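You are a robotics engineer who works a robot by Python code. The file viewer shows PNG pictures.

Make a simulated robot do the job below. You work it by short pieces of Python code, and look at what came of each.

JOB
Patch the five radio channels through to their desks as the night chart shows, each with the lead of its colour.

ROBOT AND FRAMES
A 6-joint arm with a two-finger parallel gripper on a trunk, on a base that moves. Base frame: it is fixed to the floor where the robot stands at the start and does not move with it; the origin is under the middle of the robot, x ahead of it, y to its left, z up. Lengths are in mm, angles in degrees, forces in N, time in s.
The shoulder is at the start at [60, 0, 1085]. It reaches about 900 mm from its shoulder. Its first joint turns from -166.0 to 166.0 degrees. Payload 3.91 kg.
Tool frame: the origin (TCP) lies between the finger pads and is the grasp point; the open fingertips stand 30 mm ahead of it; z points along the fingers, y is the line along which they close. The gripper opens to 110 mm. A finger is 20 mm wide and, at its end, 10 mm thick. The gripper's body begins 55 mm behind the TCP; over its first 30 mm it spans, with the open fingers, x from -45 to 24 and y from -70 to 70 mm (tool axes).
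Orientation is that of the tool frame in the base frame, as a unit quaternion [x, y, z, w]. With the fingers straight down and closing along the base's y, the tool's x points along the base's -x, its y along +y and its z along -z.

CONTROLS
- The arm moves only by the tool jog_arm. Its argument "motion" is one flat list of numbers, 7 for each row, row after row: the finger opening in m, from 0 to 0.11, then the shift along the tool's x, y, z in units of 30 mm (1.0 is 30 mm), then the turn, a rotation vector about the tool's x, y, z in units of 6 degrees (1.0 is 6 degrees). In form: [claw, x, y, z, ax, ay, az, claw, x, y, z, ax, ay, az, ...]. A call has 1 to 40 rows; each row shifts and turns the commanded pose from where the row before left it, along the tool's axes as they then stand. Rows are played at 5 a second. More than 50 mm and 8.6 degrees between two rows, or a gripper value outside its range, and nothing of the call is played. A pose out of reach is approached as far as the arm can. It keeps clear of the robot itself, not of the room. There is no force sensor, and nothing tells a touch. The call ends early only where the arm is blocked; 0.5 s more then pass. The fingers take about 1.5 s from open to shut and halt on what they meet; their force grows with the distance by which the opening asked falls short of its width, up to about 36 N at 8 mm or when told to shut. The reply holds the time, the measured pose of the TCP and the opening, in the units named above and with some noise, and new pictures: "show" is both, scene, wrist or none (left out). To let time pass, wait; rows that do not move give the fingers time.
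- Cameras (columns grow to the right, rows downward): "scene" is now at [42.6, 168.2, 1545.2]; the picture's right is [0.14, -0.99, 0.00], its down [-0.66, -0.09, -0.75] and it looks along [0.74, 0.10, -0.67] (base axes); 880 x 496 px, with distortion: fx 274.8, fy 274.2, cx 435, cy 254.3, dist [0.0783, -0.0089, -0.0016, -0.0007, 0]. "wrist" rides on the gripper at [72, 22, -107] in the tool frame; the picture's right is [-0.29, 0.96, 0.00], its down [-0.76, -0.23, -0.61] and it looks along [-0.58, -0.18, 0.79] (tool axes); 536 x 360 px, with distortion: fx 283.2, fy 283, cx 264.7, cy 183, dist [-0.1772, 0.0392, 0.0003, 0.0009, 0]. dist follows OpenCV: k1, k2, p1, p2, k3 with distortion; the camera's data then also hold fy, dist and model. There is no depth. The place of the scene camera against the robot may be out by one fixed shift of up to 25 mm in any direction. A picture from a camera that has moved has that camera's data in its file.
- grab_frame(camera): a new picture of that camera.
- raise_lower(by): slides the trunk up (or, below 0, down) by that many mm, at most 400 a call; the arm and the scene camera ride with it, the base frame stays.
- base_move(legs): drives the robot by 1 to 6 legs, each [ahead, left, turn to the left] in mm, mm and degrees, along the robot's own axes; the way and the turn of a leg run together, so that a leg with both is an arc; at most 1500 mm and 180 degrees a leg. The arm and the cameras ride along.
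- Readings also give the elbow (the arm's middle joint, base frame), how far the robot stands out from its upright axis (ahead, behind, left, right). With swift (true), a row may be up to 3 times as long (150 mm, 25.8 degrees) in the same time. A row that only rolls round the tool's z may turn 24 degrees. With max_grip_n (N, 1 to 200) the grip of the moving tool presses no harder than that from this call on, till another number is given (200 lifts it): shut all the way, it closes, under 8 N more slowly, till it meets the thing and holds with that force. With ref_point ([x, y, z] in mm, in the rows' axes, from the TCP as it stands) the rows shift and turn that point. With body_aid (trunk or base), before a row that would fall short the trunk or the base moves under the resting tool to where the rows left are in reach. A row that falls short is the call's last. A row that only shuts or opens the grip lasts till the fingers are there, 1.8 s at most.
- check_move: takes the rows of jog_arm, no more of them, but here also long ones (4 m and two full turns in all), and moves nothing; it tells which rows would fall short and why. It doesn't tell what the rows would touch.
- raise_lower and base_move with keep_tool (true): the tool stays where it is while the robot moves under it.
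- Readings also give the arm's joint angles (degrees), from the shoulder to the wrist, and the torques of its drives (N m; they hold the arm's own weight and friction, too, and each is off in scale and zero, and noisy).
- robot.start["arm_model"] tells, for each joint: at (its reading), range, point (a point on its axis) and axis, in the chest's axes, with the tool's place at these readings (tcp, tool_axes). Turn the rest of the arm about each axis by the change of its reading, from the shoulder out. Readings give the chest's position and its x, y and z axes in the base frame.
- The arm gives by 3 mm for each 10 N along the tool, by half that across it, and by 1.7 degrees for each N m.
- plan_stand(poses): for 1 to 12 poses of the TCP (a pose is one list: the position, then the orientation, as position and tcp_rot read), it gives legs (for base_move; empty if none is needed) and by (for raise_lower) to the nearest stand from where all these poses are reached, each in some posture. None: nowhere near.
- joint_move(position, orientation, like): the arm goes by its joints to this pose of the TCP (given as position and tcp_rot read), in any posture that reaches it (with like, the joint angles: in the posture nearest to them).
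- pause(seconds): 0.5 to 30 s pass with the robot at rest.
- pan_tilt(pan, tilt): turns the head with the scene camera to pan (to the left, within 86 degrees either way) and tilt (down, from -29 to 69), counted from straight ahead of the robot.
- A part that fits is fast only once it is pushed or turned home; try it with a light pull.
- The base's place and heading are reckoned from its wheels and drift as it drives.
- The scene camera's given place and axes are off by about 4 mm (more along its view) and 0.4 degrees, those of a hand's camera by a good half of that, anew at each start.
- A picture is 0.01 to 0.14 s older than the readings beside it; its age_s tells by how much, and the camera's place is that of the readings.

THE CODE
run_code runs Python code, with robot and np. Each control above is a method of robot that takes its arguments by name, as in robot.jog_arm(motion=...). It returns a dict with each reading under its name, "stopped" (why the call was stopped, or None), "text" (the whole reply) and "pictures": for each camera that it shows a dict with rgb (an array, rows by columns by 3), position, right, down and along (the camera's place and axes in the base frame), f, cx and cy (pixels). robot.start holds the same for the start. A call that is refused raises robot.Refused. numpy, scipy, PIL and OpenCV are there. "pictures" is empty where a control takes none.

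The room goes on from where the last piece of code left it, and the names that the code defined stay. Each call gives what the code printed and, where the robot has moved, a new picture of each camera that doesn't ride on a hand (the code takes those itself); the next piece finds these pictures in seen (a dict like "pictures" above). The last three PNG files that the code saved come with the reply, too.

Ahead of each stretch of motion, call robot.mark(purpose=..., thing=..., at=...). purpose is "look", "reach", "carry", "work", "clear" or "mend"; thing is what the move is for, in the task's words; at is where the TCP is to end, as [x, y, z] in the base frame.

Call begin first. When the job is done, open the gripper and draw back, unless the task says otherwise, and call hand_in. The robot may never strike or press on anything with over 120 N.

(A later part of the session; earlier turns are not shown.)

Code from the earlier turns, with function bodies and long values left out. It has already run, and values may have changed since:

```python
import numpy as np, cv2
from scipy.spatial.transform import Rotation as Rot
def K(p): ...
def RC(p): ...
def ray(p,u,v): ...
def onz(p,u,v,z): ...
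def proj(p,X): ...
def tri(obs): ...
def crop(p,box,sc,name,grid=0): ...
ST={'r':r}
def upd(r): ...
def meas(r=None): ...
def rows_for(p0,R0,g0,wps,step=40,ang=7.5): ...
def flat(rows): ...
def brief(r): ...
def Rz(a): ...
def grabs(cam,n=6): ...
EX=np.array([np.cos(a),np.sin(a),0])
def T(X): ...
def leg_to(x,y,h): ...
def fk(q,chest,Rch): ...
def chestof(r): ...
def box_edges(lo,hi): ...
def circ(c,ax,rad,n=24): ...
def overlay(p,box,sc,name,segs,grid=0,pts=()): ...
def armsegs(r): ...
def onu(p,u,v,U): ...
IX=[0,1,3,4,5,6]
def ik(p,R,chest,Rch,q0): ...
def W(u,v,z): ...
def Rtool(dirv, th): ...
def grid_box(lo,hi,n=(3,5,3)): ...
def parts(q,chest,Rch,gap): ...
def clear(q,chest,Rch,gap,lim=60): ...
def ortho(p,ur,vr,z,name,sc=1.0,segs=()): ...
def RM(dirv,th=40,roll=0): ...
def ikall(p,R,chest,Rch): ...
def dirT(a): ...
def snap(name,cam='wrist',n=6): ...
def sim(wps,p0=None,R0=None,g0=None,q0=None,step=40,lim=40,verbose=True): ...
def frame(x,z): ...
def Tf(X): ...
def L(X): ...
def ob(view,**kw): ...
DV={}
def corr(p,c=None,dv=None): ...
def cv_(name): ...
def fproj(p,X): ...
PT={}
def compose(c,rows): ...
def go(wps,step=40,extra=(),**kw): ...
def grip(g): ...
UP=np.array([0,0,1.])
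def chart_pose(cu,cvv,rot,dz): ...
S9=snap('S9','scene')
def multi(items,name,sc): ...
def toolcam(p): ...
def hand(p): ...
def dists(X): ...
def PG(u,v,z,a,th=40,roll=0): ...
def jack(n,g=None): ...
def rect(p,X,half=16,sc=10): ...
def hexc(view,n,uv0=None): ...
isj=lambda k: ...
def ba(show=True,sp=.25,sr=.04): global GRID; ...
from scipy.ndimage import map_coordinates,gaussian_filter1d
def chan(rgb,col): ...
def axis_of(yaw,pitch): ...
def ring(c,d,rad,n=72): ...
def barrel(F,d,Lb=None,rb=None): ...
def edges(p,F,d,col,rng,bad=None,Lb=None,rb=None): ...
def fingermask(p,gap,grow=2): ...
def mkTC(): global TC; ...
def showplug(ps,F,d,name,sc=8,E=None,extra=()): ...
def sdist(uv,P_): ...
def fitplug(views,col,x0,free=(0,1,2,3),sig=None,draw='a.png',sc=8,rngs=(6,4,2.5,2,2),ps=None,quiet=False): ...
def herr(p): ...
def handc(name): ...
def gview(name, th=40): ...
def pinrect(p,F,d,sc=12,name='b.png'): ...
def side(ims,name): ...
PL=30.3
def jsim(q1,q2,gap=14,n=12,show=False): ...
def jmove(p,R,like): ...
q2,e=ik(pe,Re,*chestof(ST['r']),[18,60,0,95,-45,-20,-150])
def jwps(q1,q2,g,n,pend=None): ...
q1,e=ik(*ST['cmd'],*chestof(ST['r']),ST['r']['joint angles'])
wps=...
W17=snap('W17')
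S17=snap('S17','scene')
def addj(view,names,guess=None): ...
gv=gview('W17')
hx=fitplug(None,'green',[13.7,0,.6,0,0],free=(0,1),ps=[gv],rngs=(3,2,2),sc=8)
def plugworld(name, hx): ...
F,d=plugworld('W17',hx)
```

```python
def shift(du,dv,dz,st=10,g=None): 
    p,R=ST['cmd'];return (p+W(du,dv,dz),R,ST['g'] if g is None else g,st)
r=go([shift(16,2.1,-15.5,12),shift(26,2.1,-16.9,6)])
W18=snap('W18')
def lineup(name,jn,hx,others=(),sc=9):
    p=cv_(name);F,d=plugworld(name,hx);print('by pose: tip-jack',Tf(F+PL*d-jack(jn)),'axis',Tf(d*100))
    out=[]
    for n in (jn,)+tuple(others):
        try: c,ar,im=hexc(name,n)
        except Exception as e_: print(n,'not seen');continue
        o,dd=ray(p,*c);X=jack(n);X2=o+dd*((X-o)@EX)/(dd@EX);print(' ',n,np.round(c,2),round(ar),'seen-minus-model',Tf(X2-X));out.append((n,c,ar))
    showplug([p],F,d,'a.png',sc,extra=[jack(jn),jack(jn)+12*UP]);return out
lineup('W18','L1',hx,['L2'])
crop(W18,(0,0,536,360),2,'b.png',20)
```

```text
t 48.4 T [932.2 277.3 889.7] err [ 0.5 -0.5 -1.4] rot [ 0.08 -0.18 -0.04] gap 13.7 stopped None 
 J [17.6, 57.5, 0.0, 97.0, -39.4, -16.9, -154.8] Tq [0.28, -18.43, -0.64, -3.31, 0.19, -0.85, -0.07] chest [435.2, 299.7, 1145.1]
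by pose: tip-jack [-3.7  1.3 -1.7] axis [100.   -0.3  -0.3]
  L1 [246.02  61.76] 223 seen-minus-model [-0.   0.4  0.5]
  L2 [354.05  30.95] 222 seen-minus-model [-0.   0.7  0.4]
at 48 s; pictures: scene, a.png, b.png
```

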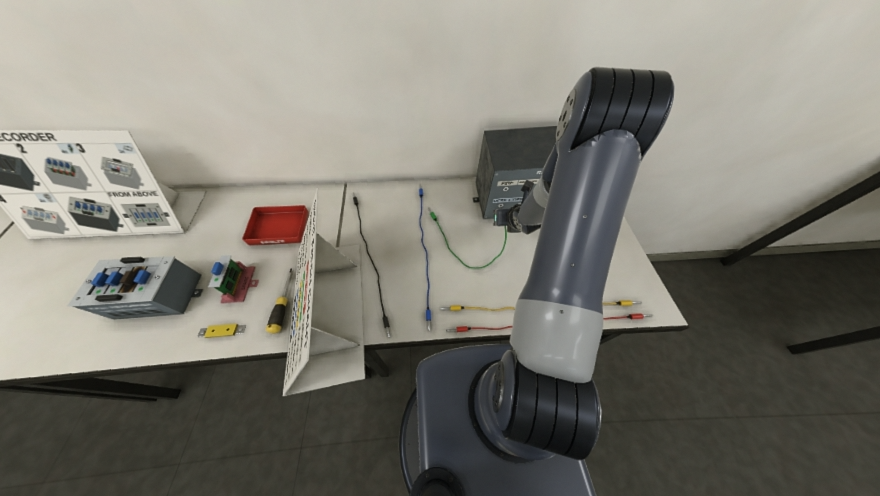

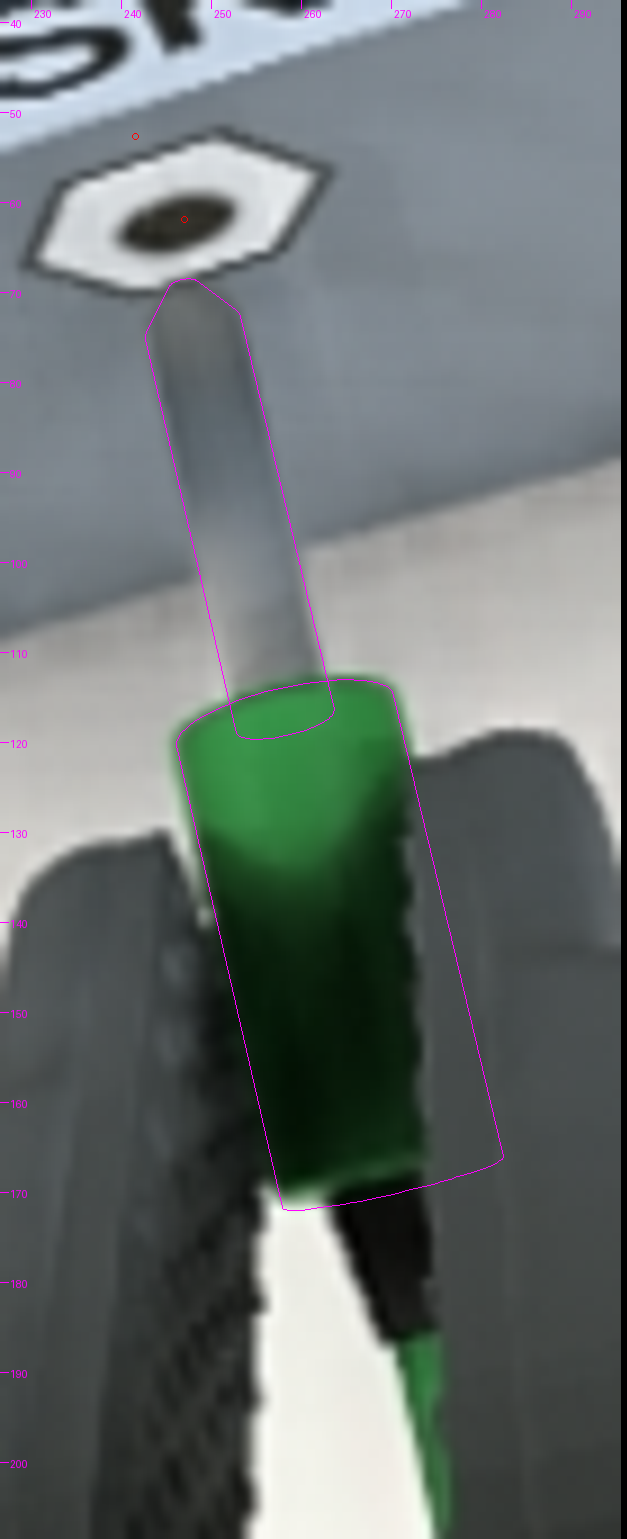

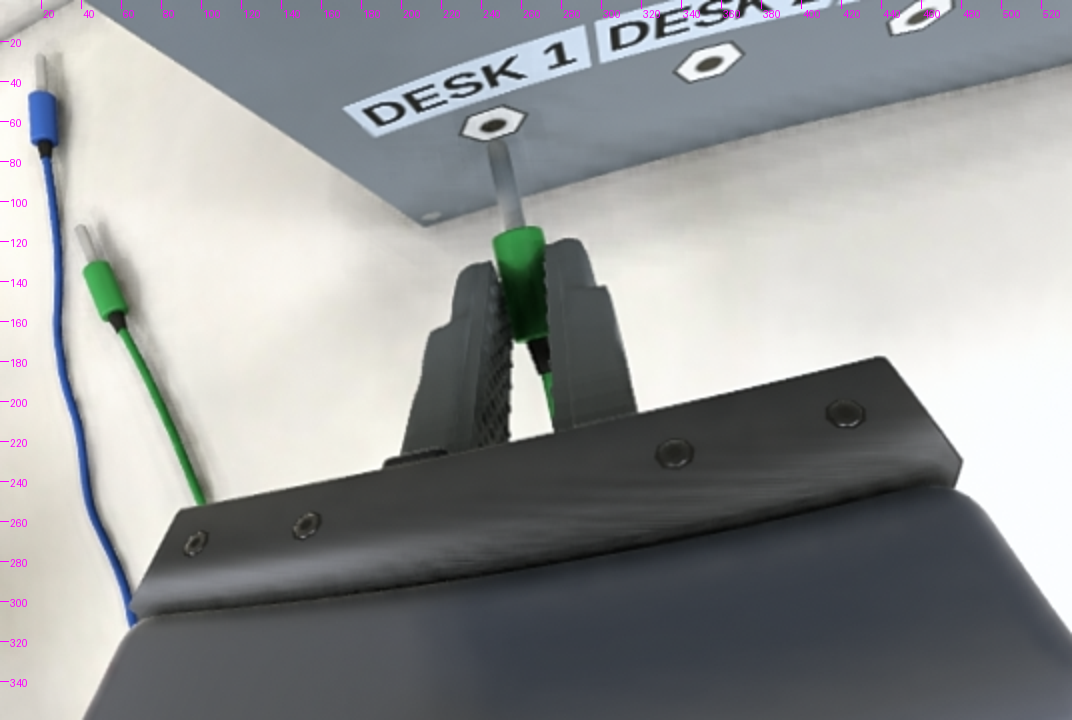

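```python
ob('W18',L1=(246.02,61.76),L2=(354.05,30.95))
r=go([shift(2.5,-0.9,2.0,3)])
W19=snap('W19')
lineup('W19','L1',hx,['L2'])
```

```text
t 49.0 T [933.7 274.7 894. ] err [-0.5 -2.2  0.9] rot [ 0.08 -0.18 -0.04] gap 13.7 stopped None 
 J [17.7, 57.2, 0.0, 96.6, -40.9, -16.4, -153.3] Tq [0.15, -18.21, -0.6, -3.87, 0.07, -0.71, 0.01] chest [435.2, 299.7, 1145.1]
by pose: tip-jack [-1.5 -0.4  2.2] axis [100.   -0.3  -0.3]
  L1 [245.62  67.69] 217 seen-minus-model [-0.   0.2  1.6]
  L2 [352.16  37.44] 224 seen-minus-model [-0.   0.4  1.2]
at 49 s; pictures: scene, a.png
```

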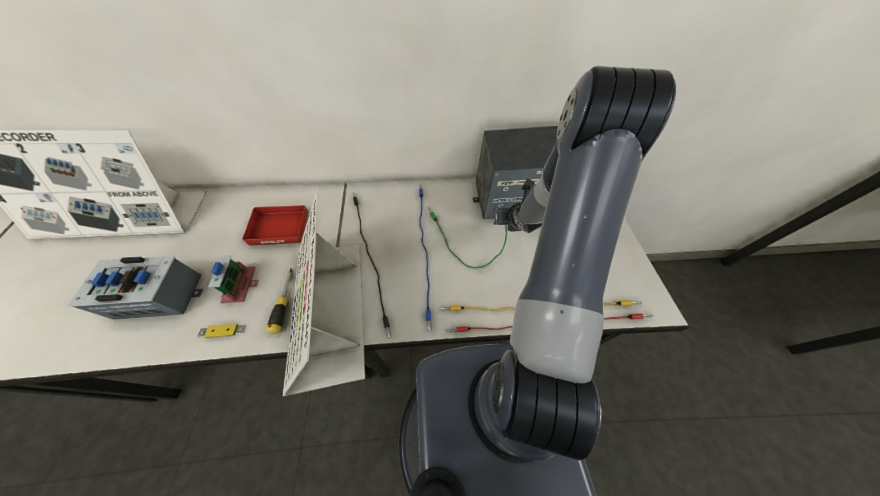

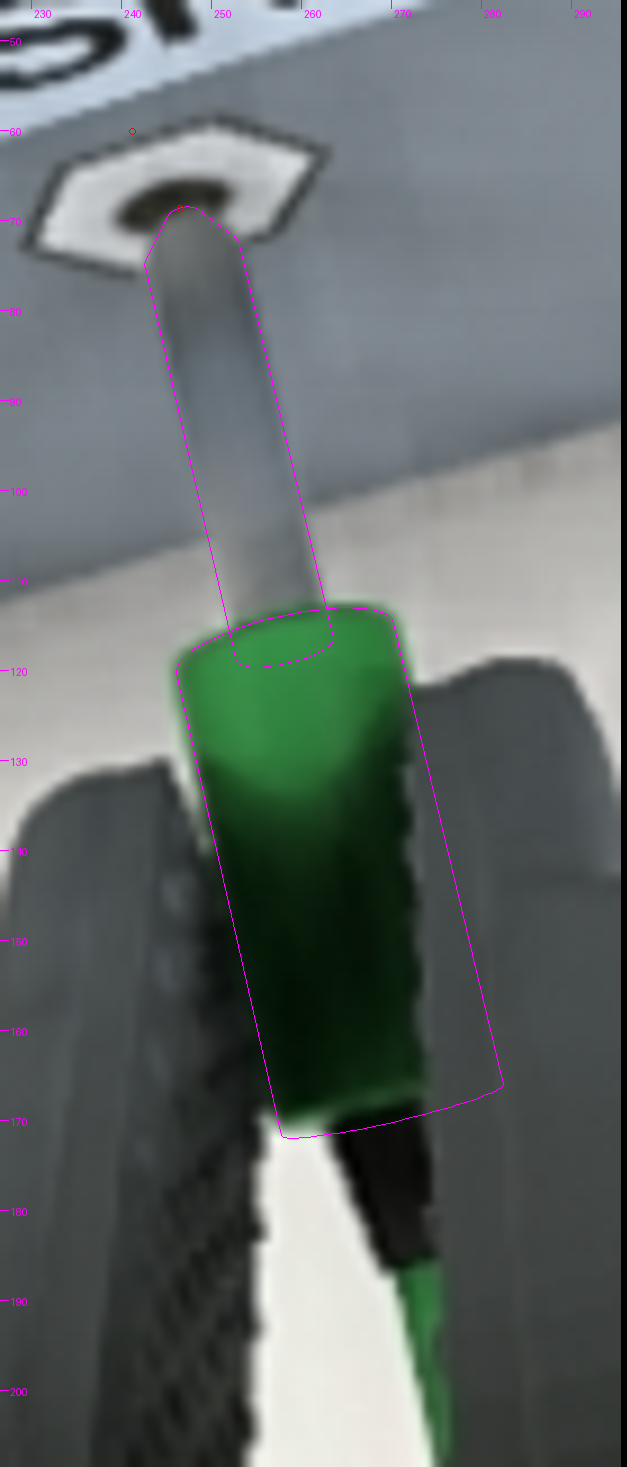

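```python
ob('W19',L2=(352.16,37.44))
robot.mark(purpose='work',thing='green plug into DESK 1',at=L(ST['cmd'][0]+32*EX))
r=go([shift(2,0.4,-0.3,2),shift(9,0.4,-0.3,3)])
W20=snap('W20')
lineup('W20','L1',hx,['L2'])
```

```text
t 50.4 T [943.5 275.5 892.3] err [ 0.3 -1.8 -0.5] rot [ 0.02 -0.29  0.06] gap 13.7 stopped None 
 J [17.2, 57.9, 0.0, 94.9, -42.5, -15.4, -151.2] Tq [-0.57, -18.0, -0.64, -4.16, 0.15, -1.0, -0.04] chest [435.3, 299.6, 1145.1]
by pose: tip-jack [7.5 0.1 0.2] axis [100.   -0.5  -0.5]
  L1 [249.6   80.05] 214 seen-minus-model [ 0.  -0.2  1.2]
  L2 [358.31  49.6 ] 222 seen-minus-model [-0.   0.1  0.8]
at 50 s; pictures: scene, a.png
```

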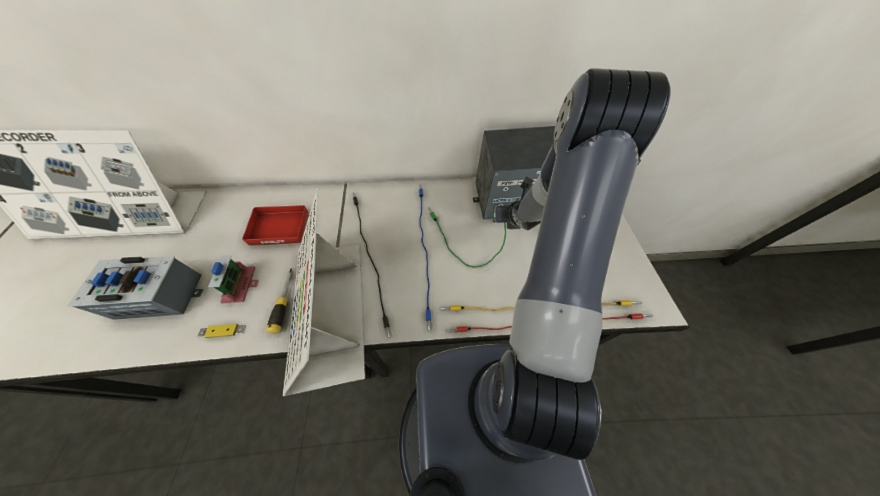

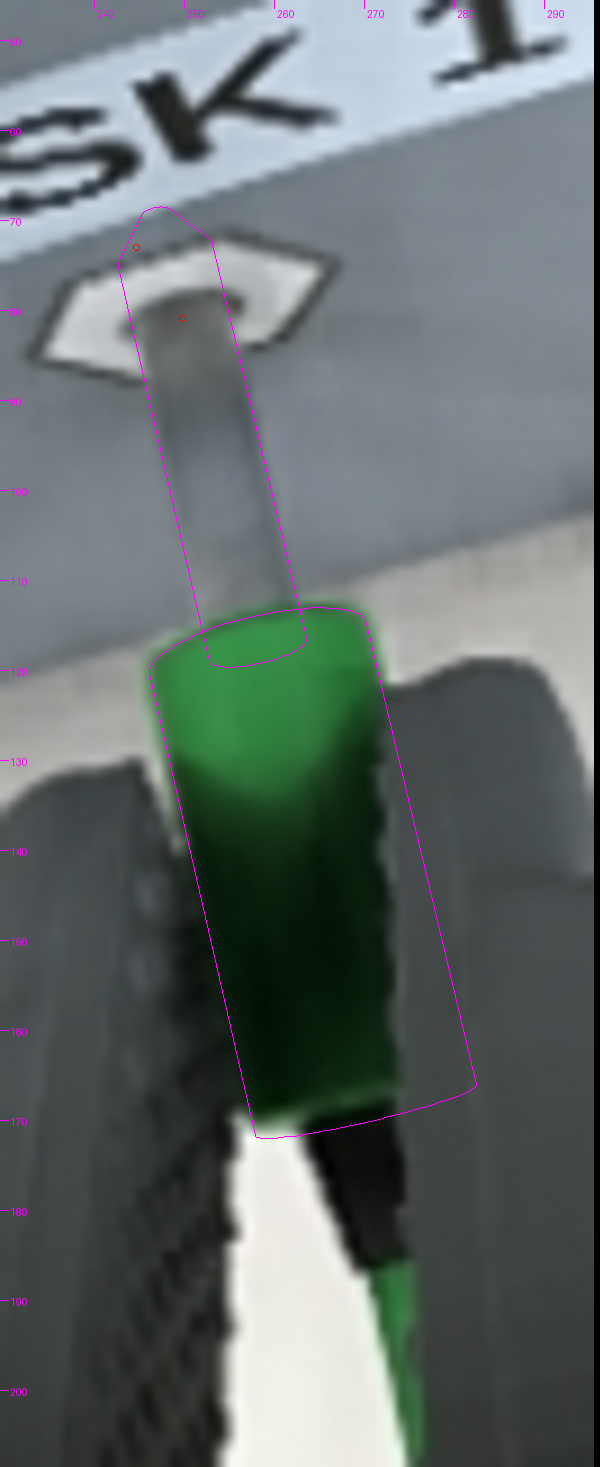

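```python
ob('W20',L2=(358.31,49.6))
r=go([shift(18,0,0,6),shift(25,0,0,2.5)])
W21=snap('W21')
lineup('W21','L1',hx,['L2'],sc=10)
hx2=fitplug(None,'green',hx,free=(0,1),ps=[gview('W21')],rngs=(3,2,2),draw=None)
crop(W21,(200,70,330,200),9,'b.png',10)
```

```text
t 52.0 T [962.7 275.9 892.7] err [-5.6 -1.4 -0.1] rot [ 0.08 -0.53 -0.17] gap 13.6 stopped None 
 J [16.5, 59.3, 0.0, 90.5, -50.4, -12.8, -142.6] Tq [-1.02, -20.35, -0.7, -9.23, 0.46, -1.89, -0.03] chest [434.7, 298.7, 1144.1]
by pose: tip-jack [28.5  1.2  0.5] axis [100.   -0.   -0.8]
  L1 [256.59 112.37] 172 seen-minus-model [0.  0.7 5.2]
  L2 [368.73  83.51] 217 seen-minus-model [0.  1.8 3.3]
green [13.79, 0.58, 0.6, 0.0, 0.0, 30.0, 7.0] n [39] rms 0.3
at 52 s; pictures: scene, a.png, b.png
```

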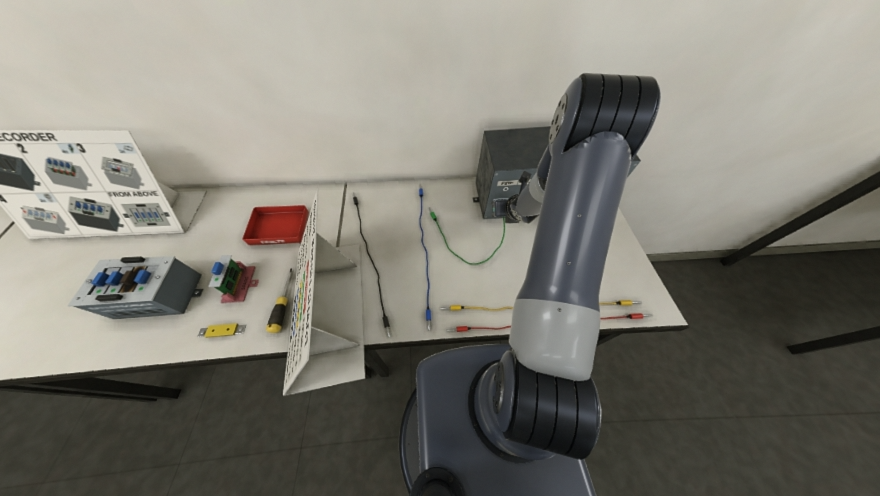

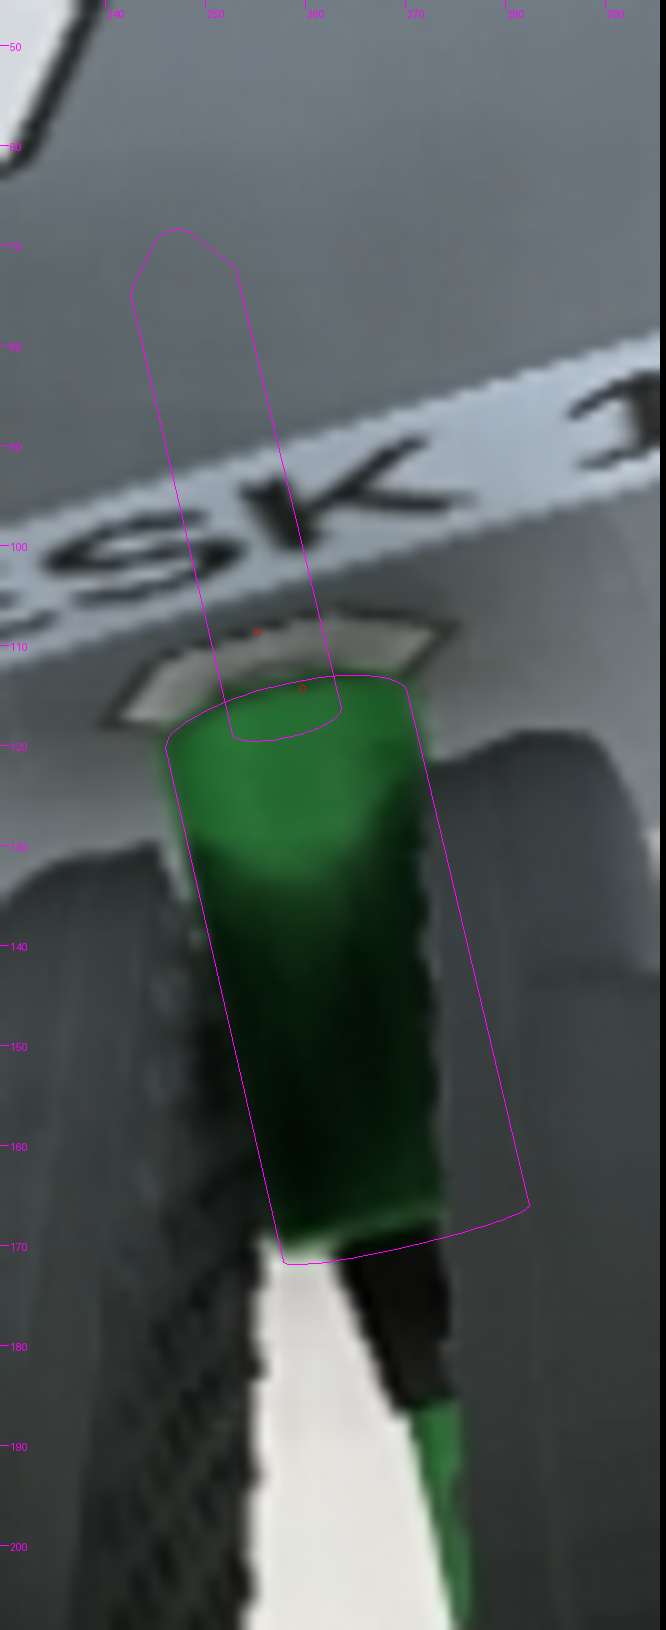

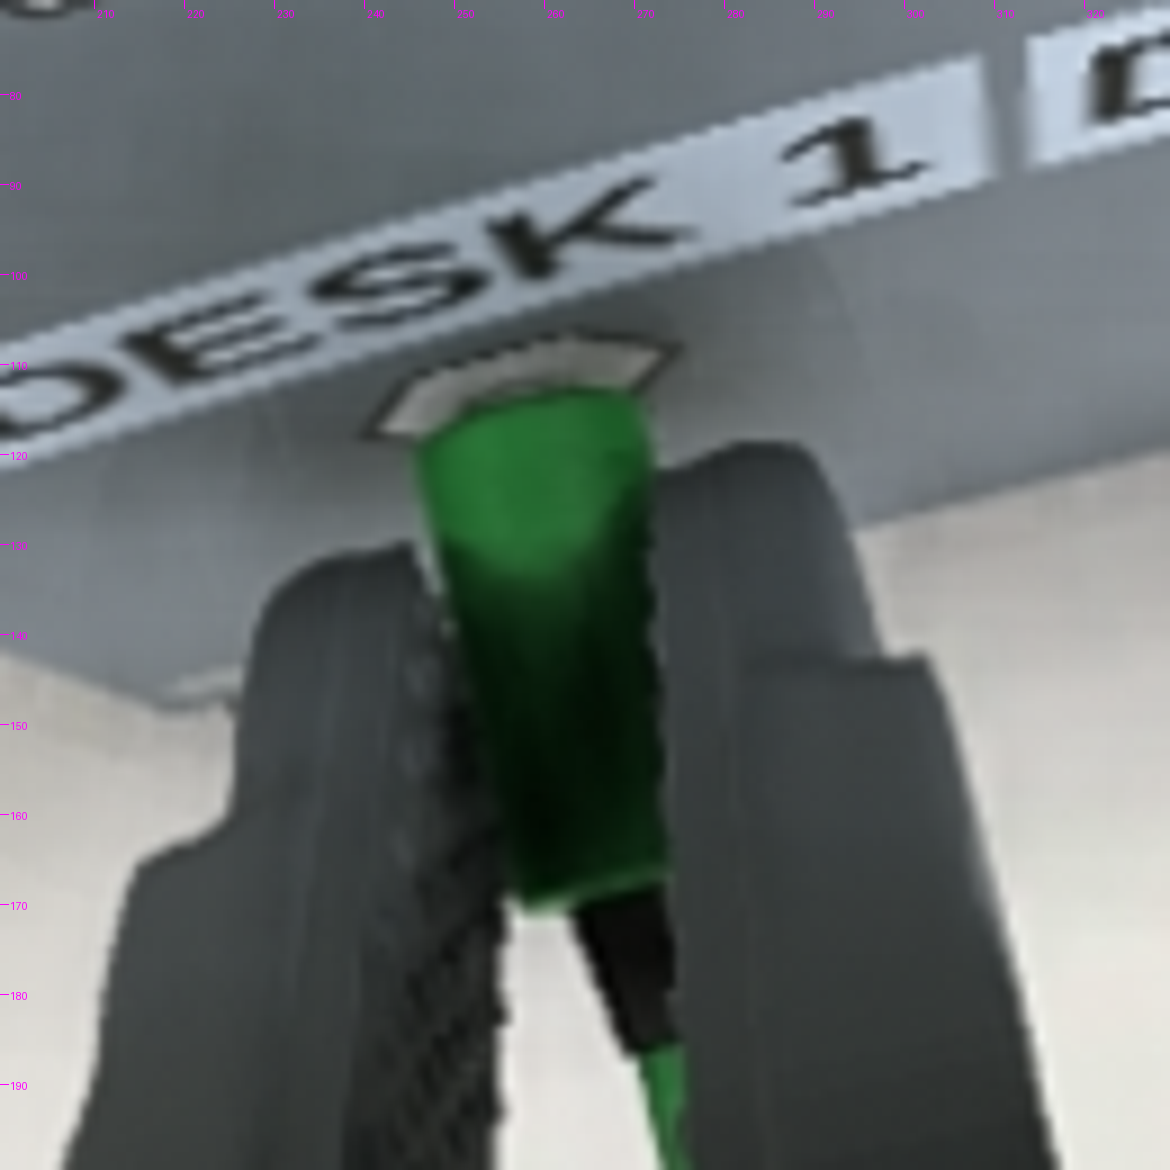

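```python
r=go([shift(4,0,0,2)])
W22=snap('W22')
lineup('W22','L1',hx,['L2'],sc=10)
hx2=fitplug(None,'green',hx,free=(0,1),ps=[gview('W22')],rngs=(3,2,2),draw=None)
multi([(W21,(230,90,290,140)),(W22,(230,90,290,140))],'b.png',12)
```

```text
t 52.6 T [966.3 275.6 893. ] err [-5.9 -1.7  0.2] rot [-0.07 -0.52 -0.11] gap 13.6 stopped None 
 J [16.4, 59.5, 0.0, 89.9, -51.7, -12.5, -141.2] Tq [-1.05, -20.97, -0.64, -10.58, 0.4, -2.09, 0.05] chest [434.6, 298.8, 1144.1]
by pose: tip-jack [31.1  0.   0.5] axis [100.   -0.1  -0.9]
  L1 [276.89 117.63] 50 seen-minus-model [ 0.  -9.6 -7.1]
  L2 [370.04  87.77] 218 seen-minus-model [0.  0.8 3.6]
green [13.71, 0.56, 0.6, 0.0, 0.0, 30.0, 7.0] n [39] rms 0.33
at 53 s; pictures: scene, a.png, b.png
```

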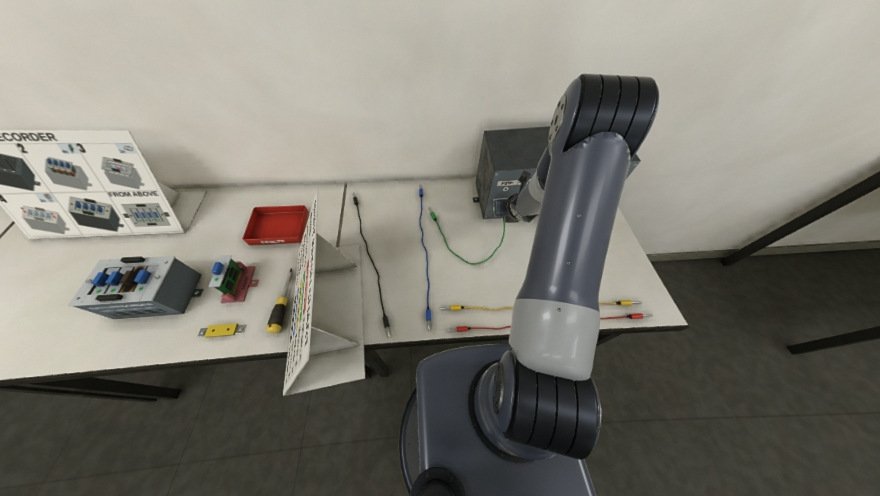

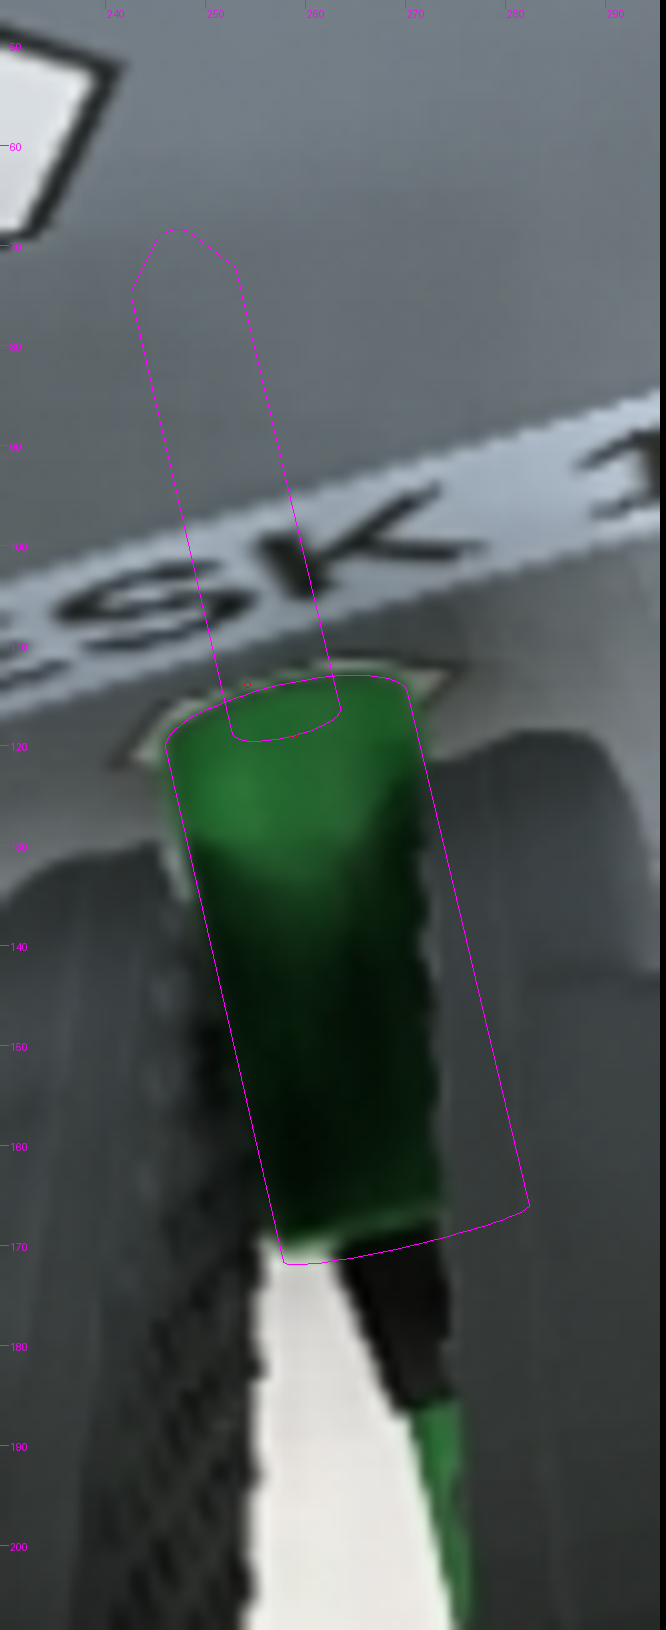

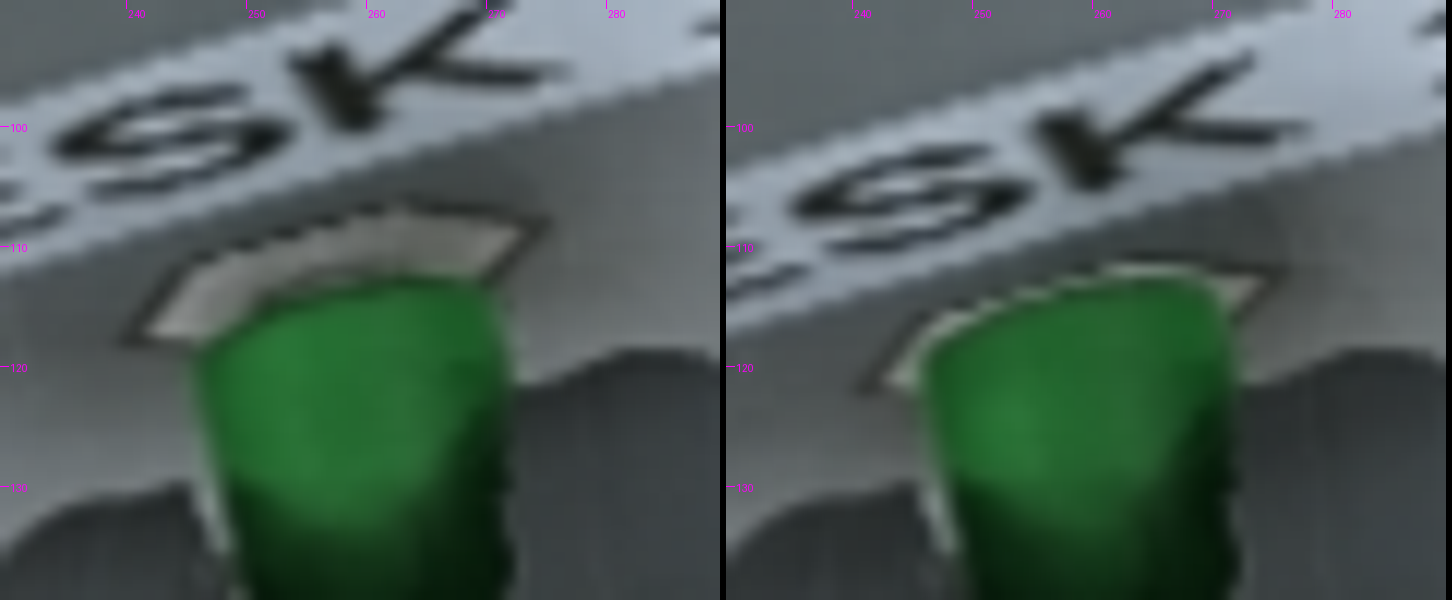

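```python
r=go([shift(2,0,0,2)])
W23=snap('W23');lineup('W23','L1',hx,['L2'],sc=10)
robot.mark(purpose='work',thing='light pull on the green plug in DESK 1',at=L(ST['cmd'][0]-8*EX))
r=go([shift(-8,0,0,3)])
W24=snap('W24');lineup('W24','L1',hx,['L2'],sc=10)
multi([(W23,(230,90,290,140)),(W24,(230,90,290,140))],'a.png',12)
```

```text
t 53.1 T [966.4 275.6 893.2] err [-7.8 -1.7  0.4] rot [-0.23 -0.77 -0.06] gap 13.6 stopped None 
 J [16.3, 59.5, 0.0, 89.7, -52.3, -12.2, -140.5] Tq [-2.71, -22.04, -0.65, -12.84, 0.47, -2.89, 0.07] chest [432.9, 298.7, 1143.7]
by pose: tip-jack [31.1  1.   1.1] axis [100.   -0.2  -1.2]
  L1 [277.75 116.62] 85 seen-minus-model [-0.  -9.4 -4.7]
  L2 [369.96  87.88] 215 seen-minus-model [0.  1.7 4.1]
t 53.9 T [966.3 275.7 892.9] err [ 0.1 -1.6  0.1] rot [-0.09 -0.42  0.01] gap 13.6 stopped None 
 J [16.4, 59.3, 0.0, 90.3, -50.0, -12.8, -142.9] Tq [-0.51, -20.63, -0.59, -5.98, 0.24, -1.51, 0.01] chest [435.5, 297.6, 1143.6]
by pose: tip-jack [31.3 -0.7  0. ] axis [100.   -0.3  -0.7]
  L1 [276.34 118.11] 40 seen-minus-model [ 0.  -9.9 -7.5]
  L2 [370.04  87.73] 218 seen-minus-model [-0.   0.2  3.5]
at 54 s; pictures: scene, a.png
```

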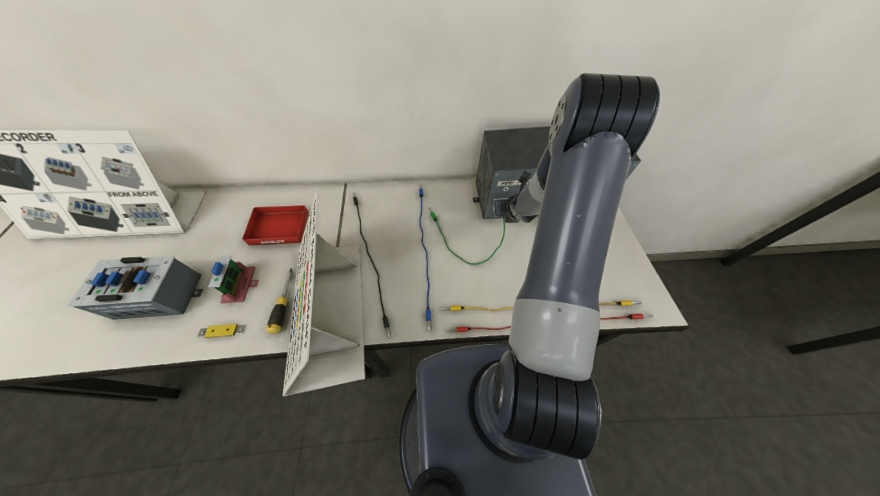

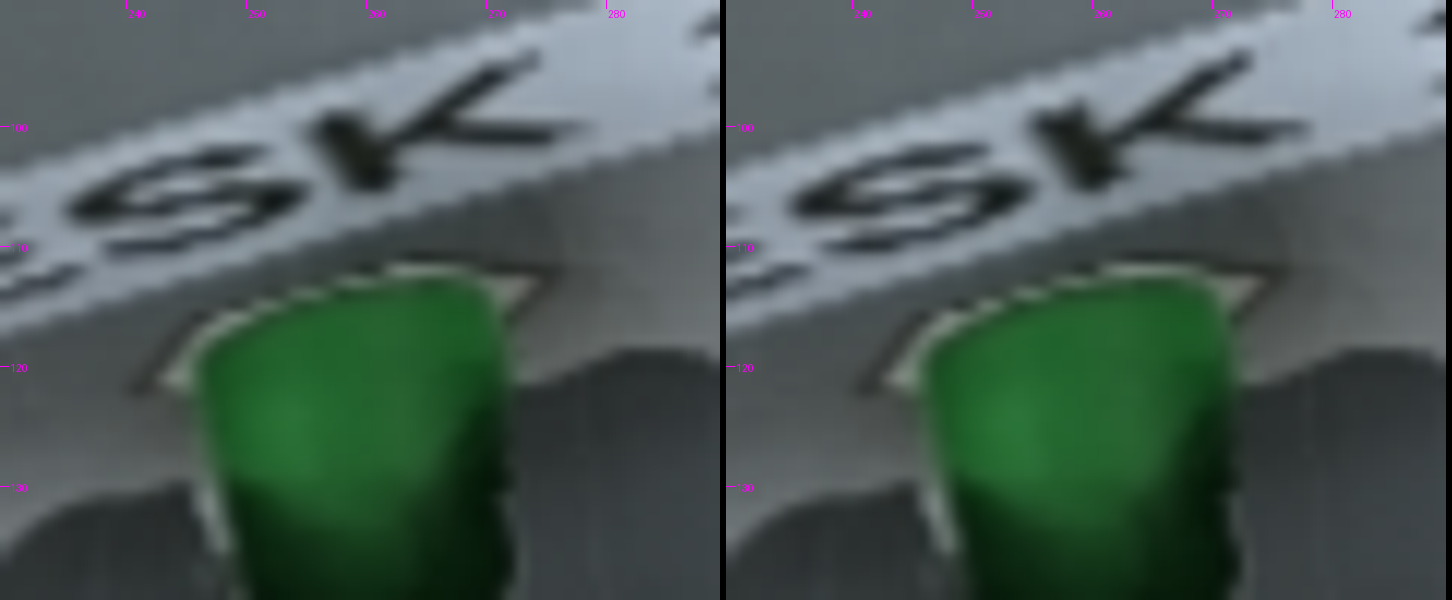

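```python
r=go([shift(-2,0,0,2)])
W25=snap('W25');lineup('W25','L1',hx,['L2'],sc=10)
def back(dist,g,st=25):
    p,R=ST['cmd'];return (p-dist*R.apply([0,0,1]),R,g,st)
print('pull shift px',np.array(hexc('W25','L2')[0])-hexc('W24','L2')[0])
s9=corr(S9)
for n,uvs in dict(yR=[(631,302),(619,302.3),(641,302)],rR=[(642,315.5),(630,316),(651.5,315)]).items(): print(n,[Tf(onz(s9,*uv,807)) for uv in uvs])
yx=fitplug(None,'yellow',[*Tf(onz(s9,630.5,302,807)),-90,0],free=(0,1),ps=[s9],rngs=(3,2,2),draw=None)
rx=fitplug(None,'red',[*Tf(onz(s9,642,315.5,807)),-90,0],free=(0,1),ps=[s9],rngs=(3,2,2),draw=None)
```

```text
t 54.3 T [966.2 275.6 892.8] err [ 2.  -1.7  0. ] rot [-0.23 -0.27  0.09] gap 13.6 stopped None 
 J [16.4, 59.3, 0.0, 90.5, -48.9, -13.0, -143.9] Tq [-0.29, -20.26, -0.6, -4.0, 0.13, -1.12, -0.02] chest [435.9, 297.4, 1143.6]
by pose: tip-jack [30.8  0.4  0.7] axis [100.   -0.3  -0.4]
  L1 [277.17 116.31] 70 seen-minus-model [ 0.  -9.7 -5.3]
  L2 [370.16  87.51] 222 seen-minus-model [-0.   0.8  2.6]
pull shift px [ 0.11938552 -0.22206421]
yR [array([656.7, -46.2, 807. ]), array([657.6, -13. , 807. ]), array([655.3, -73.4, 807. ])]
rR [array([616.2, -57.6, 807. ]), array([616.4, -25.1, 807. ]), array([616.4, -83.2, 807. ])]
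yellow [656.11, -42.91, 807.0, -90.0, 0.0, 30.0, 7.0] n [31] rms 0.42
red [615.93, -54.8, 807.0, -90.0, 0.0, 30.0, 7.0] n [31] rms 0.32
at 54 s; pictures: scene, a.png
```

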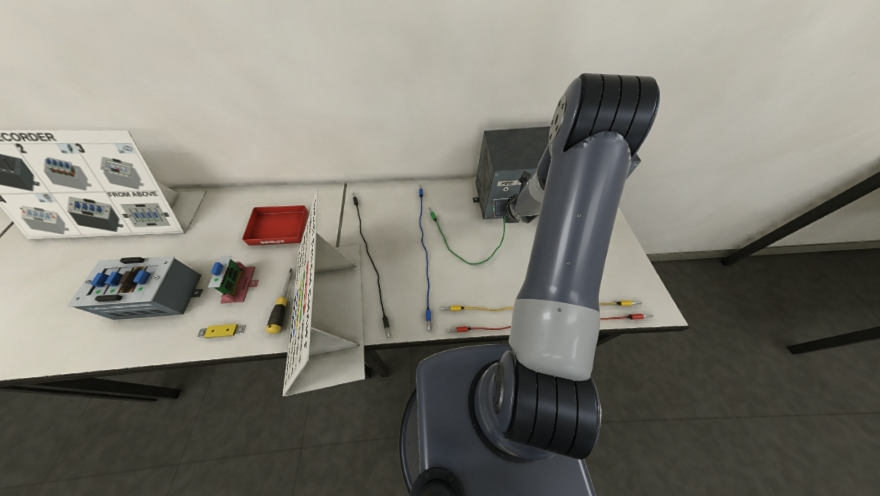

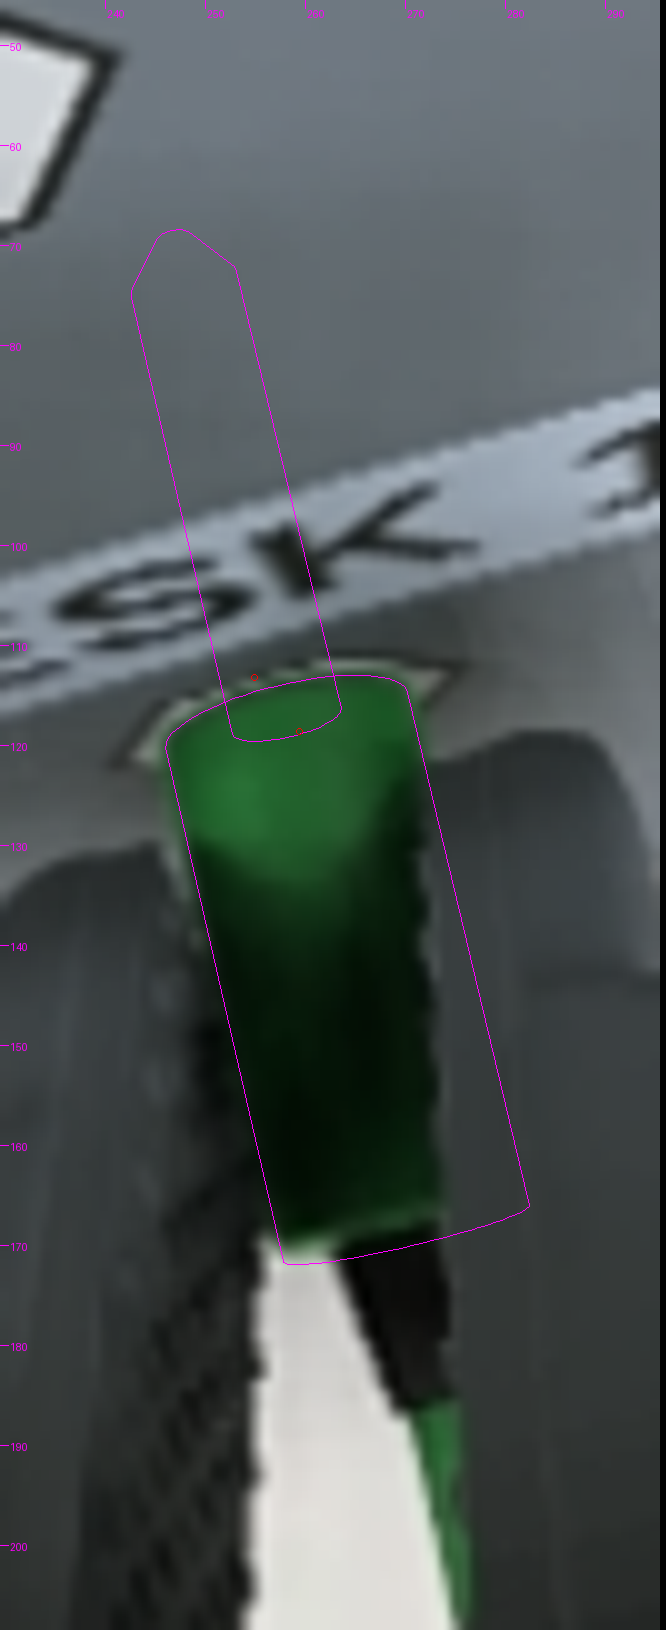

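```python
def qnow(): return ik(*ST['cmd'],*chestof(ST['r']),ST['r']['joint angles'])[0]
def jw(c0,q1,pose2,qguess,g0,g1,maxrot=7.,maxd=42.,show=False):
    ch=chestof(ST['r']);q2,e=ik(*pose2,*ch,qguess);assert e<.5,e
    q1=ik(*c0,*ch,q1)[0]
    for n in range(4,60):
        out=[];ok=True;pp,Rp=c0
        for t in np.linspace(0,1,n+1)[1:]:
            tc,Rt,_,_=fk(q1*(1-t)+q2*t,*ch);R=Rot.from_matrix(Rt)
            if np.linalg.norm(tc-pp)>maxd or np.degrees((Rp.inv()*R).magnitude())>maxrot: ok=False;break
            out.append((tc,R,g0+(g1-g0)*t,48));pp,Rp=tc,R
        if ok and np.abs(q2-q1).max()/n<9: break
    print('joint path',q1[IX].round(),q2[IX].round(),n);jsim(q1,q2,max(g0,g1),show=show)
    return out,q2
robot.mark(purpose='clear',thing='green plug in DESK 1',at=L(back(55,30)[0]))
p,R=ST['cmd']
r=go([(p+1.5*EX,R,30),(p+1.5*EX,R,30),(p+1.5*EX,R,30),(p+W(-30,0,45),R,30,20)])
W26=snap('W26');crop(W26,(120,0,420,260),4,'b.png',10)
wps,q2=jw(ST['cmd'],qnow(),PG(656,-28,850,-90),[49,60,0,100,-119,29,-23],30,28,show=True)
rows,q=sim(wps,*ST['cmd'],30,qnow());print(robot.check_move(motion=flat(rows))['text'])
```

```text
t 56.1 T [934.1 275.5 936.1] err [-0.1 -1.8 -1.7] rot [-0.12 -0.32  0.12] gap 29.2 stopped None 
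 J [17.7, 50.8, 0.0, 98.1, -55.3, -12.9, -138.5] Tq [-0.4, -17.43, -0.67, -4.52, 0.1, -0.52, 0.02] chest [435.1, 297.8, 1143.7]
joint path [  17.   51.   98.  -54.  -13. -139.] [  49.   58.  104. -118.   29.  -24.] 15
   [953.5 277.3 914.8] tip [997.5 277.3 914.8]
   [928.  246.2 896.5] tip [971.5 240.3 892.9]
   [901.1 215.  880.9] tip [942.9 203.1 874.1]
   [873.  184.1 868. ] tip [912.1 166.3 858.7]
   [844.3 153.7 857.8] tip [879.8 130.1 846.9]
   [815.3 124.  850.3] tip [846.5  95.2 838.7]
   [786.5  95.3 845.2] tip [812.8  61.9 833.9]
   [758.1  67.7 842.5] tip [779.2  30.5 832.4]
   [730.6  41.5 841.9] tip [746.3   1.2 833.7]
   [704.3  16.7 843.1] tip [714.6 -25.7 837.4]
   [679.3  -6.5 845.9] tip [684.4 -50.1 843. ]
   [656. -28. 850.] tip [656. -72. 850.]
{'fing-bay': 37, 'fing-table': 35}
rows 15 maxstep 7.7 err 0.0 end [  49.   58.  104. -118.   29.  -24.] min [  17.   51.   98. -118.  -13. -139.] max [ 49.  58. 104. -54.  29. -24.] {'fing-table': 35}
every row is in reach
at 56 s; pictures: scene, b.png
```

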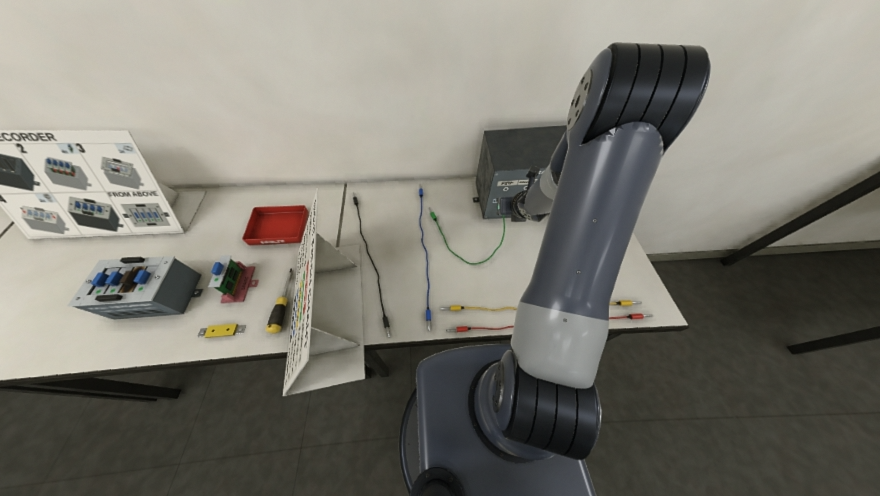

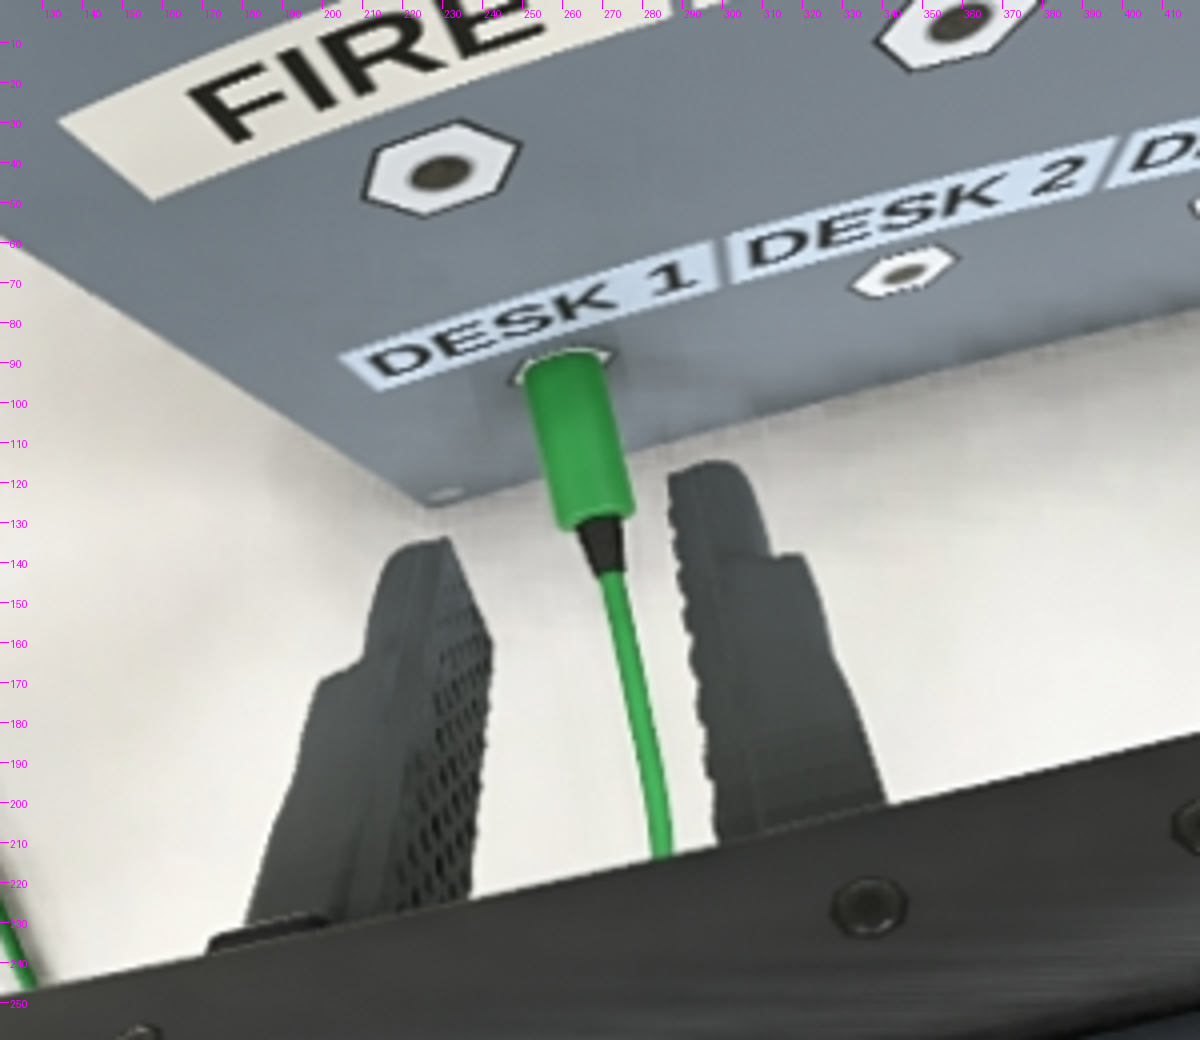

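```python
robot.mark(purpose='reach',thing='yellow lead, right plug',at=L(PG(656,-29,806,-90)[0]))
r=go(wps)
W27=snap('W27');print(Tf(herr(W27)[0]),herr(W27)[1].round(2))
crop(W27,(0,0,536,360),2,'b.png',20)
def findplug(name,col,x0,z=807.,sc=8):
    # coarse search by colour, then the outline fit, on the bench plane
    p=cv_(name);C=chan(p['rgb'],col);best=None
    for du in range(-14,15,2):
      for dv in range(-14,15,2):
        for da in (-16,-8,0,8,16):
            d=axis_of(x0[3]+da,0);l=np.cross(UP,d);F=W(x0[0]+du,x0[1]+dv,z)
            inn=np.array([F-a_*d+b_*l for a_ in (2,8,15,22,28) for b_ in (-5,0,5)]);out=np.array([F-a_*d+b_*l for a_ in (2,15,28) for b_ in (-10,10)]+[F+4*d+b_*l for b_ in (-5,5)]+[F-34*d+b_*l for b_ in (-6,6)])
            g=lambda X:map_coordinates(C,fproj(p,X)[:,::-1].T,order=1,mode='nearest').mean()
            s_=g(inn)-g(out)
            if best is None or s_>best[0]: best=(s_,[x0[0]+du,x0[1]+dv,z,x0[3]+da,0])
    return fitplug([name],col,best[1],free=(0,1,3),rngs=(4,3,2,2),sc=sc)
yx=findplug('W27','yellow',yx)
```

```text
t 59.7 T [656.4 -10.3 872.2] err [ 0.4 -1.6 -0.8] rot [ 0.26  0.21 -0.16] gap 28.7 stopped None 
 J [48.8, 58.7, 0.0, 103.7, -117.9, 29.1, -24.4] Tq [-0.47, -16.49, -0.67, -2.5, -0.03, 0.82, -0.06] chest [434.2, 297.2, 1143.9]
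[ 0.4 -2.8  0.9] [-0.24 -0.02  0.07]
yellow [655.42, -40.7, 807.0, -92.05, 0.0, 30.0, 7.0] n [104] rms 0.28
at 60 s; pictures: scene, b.png, a.png
```

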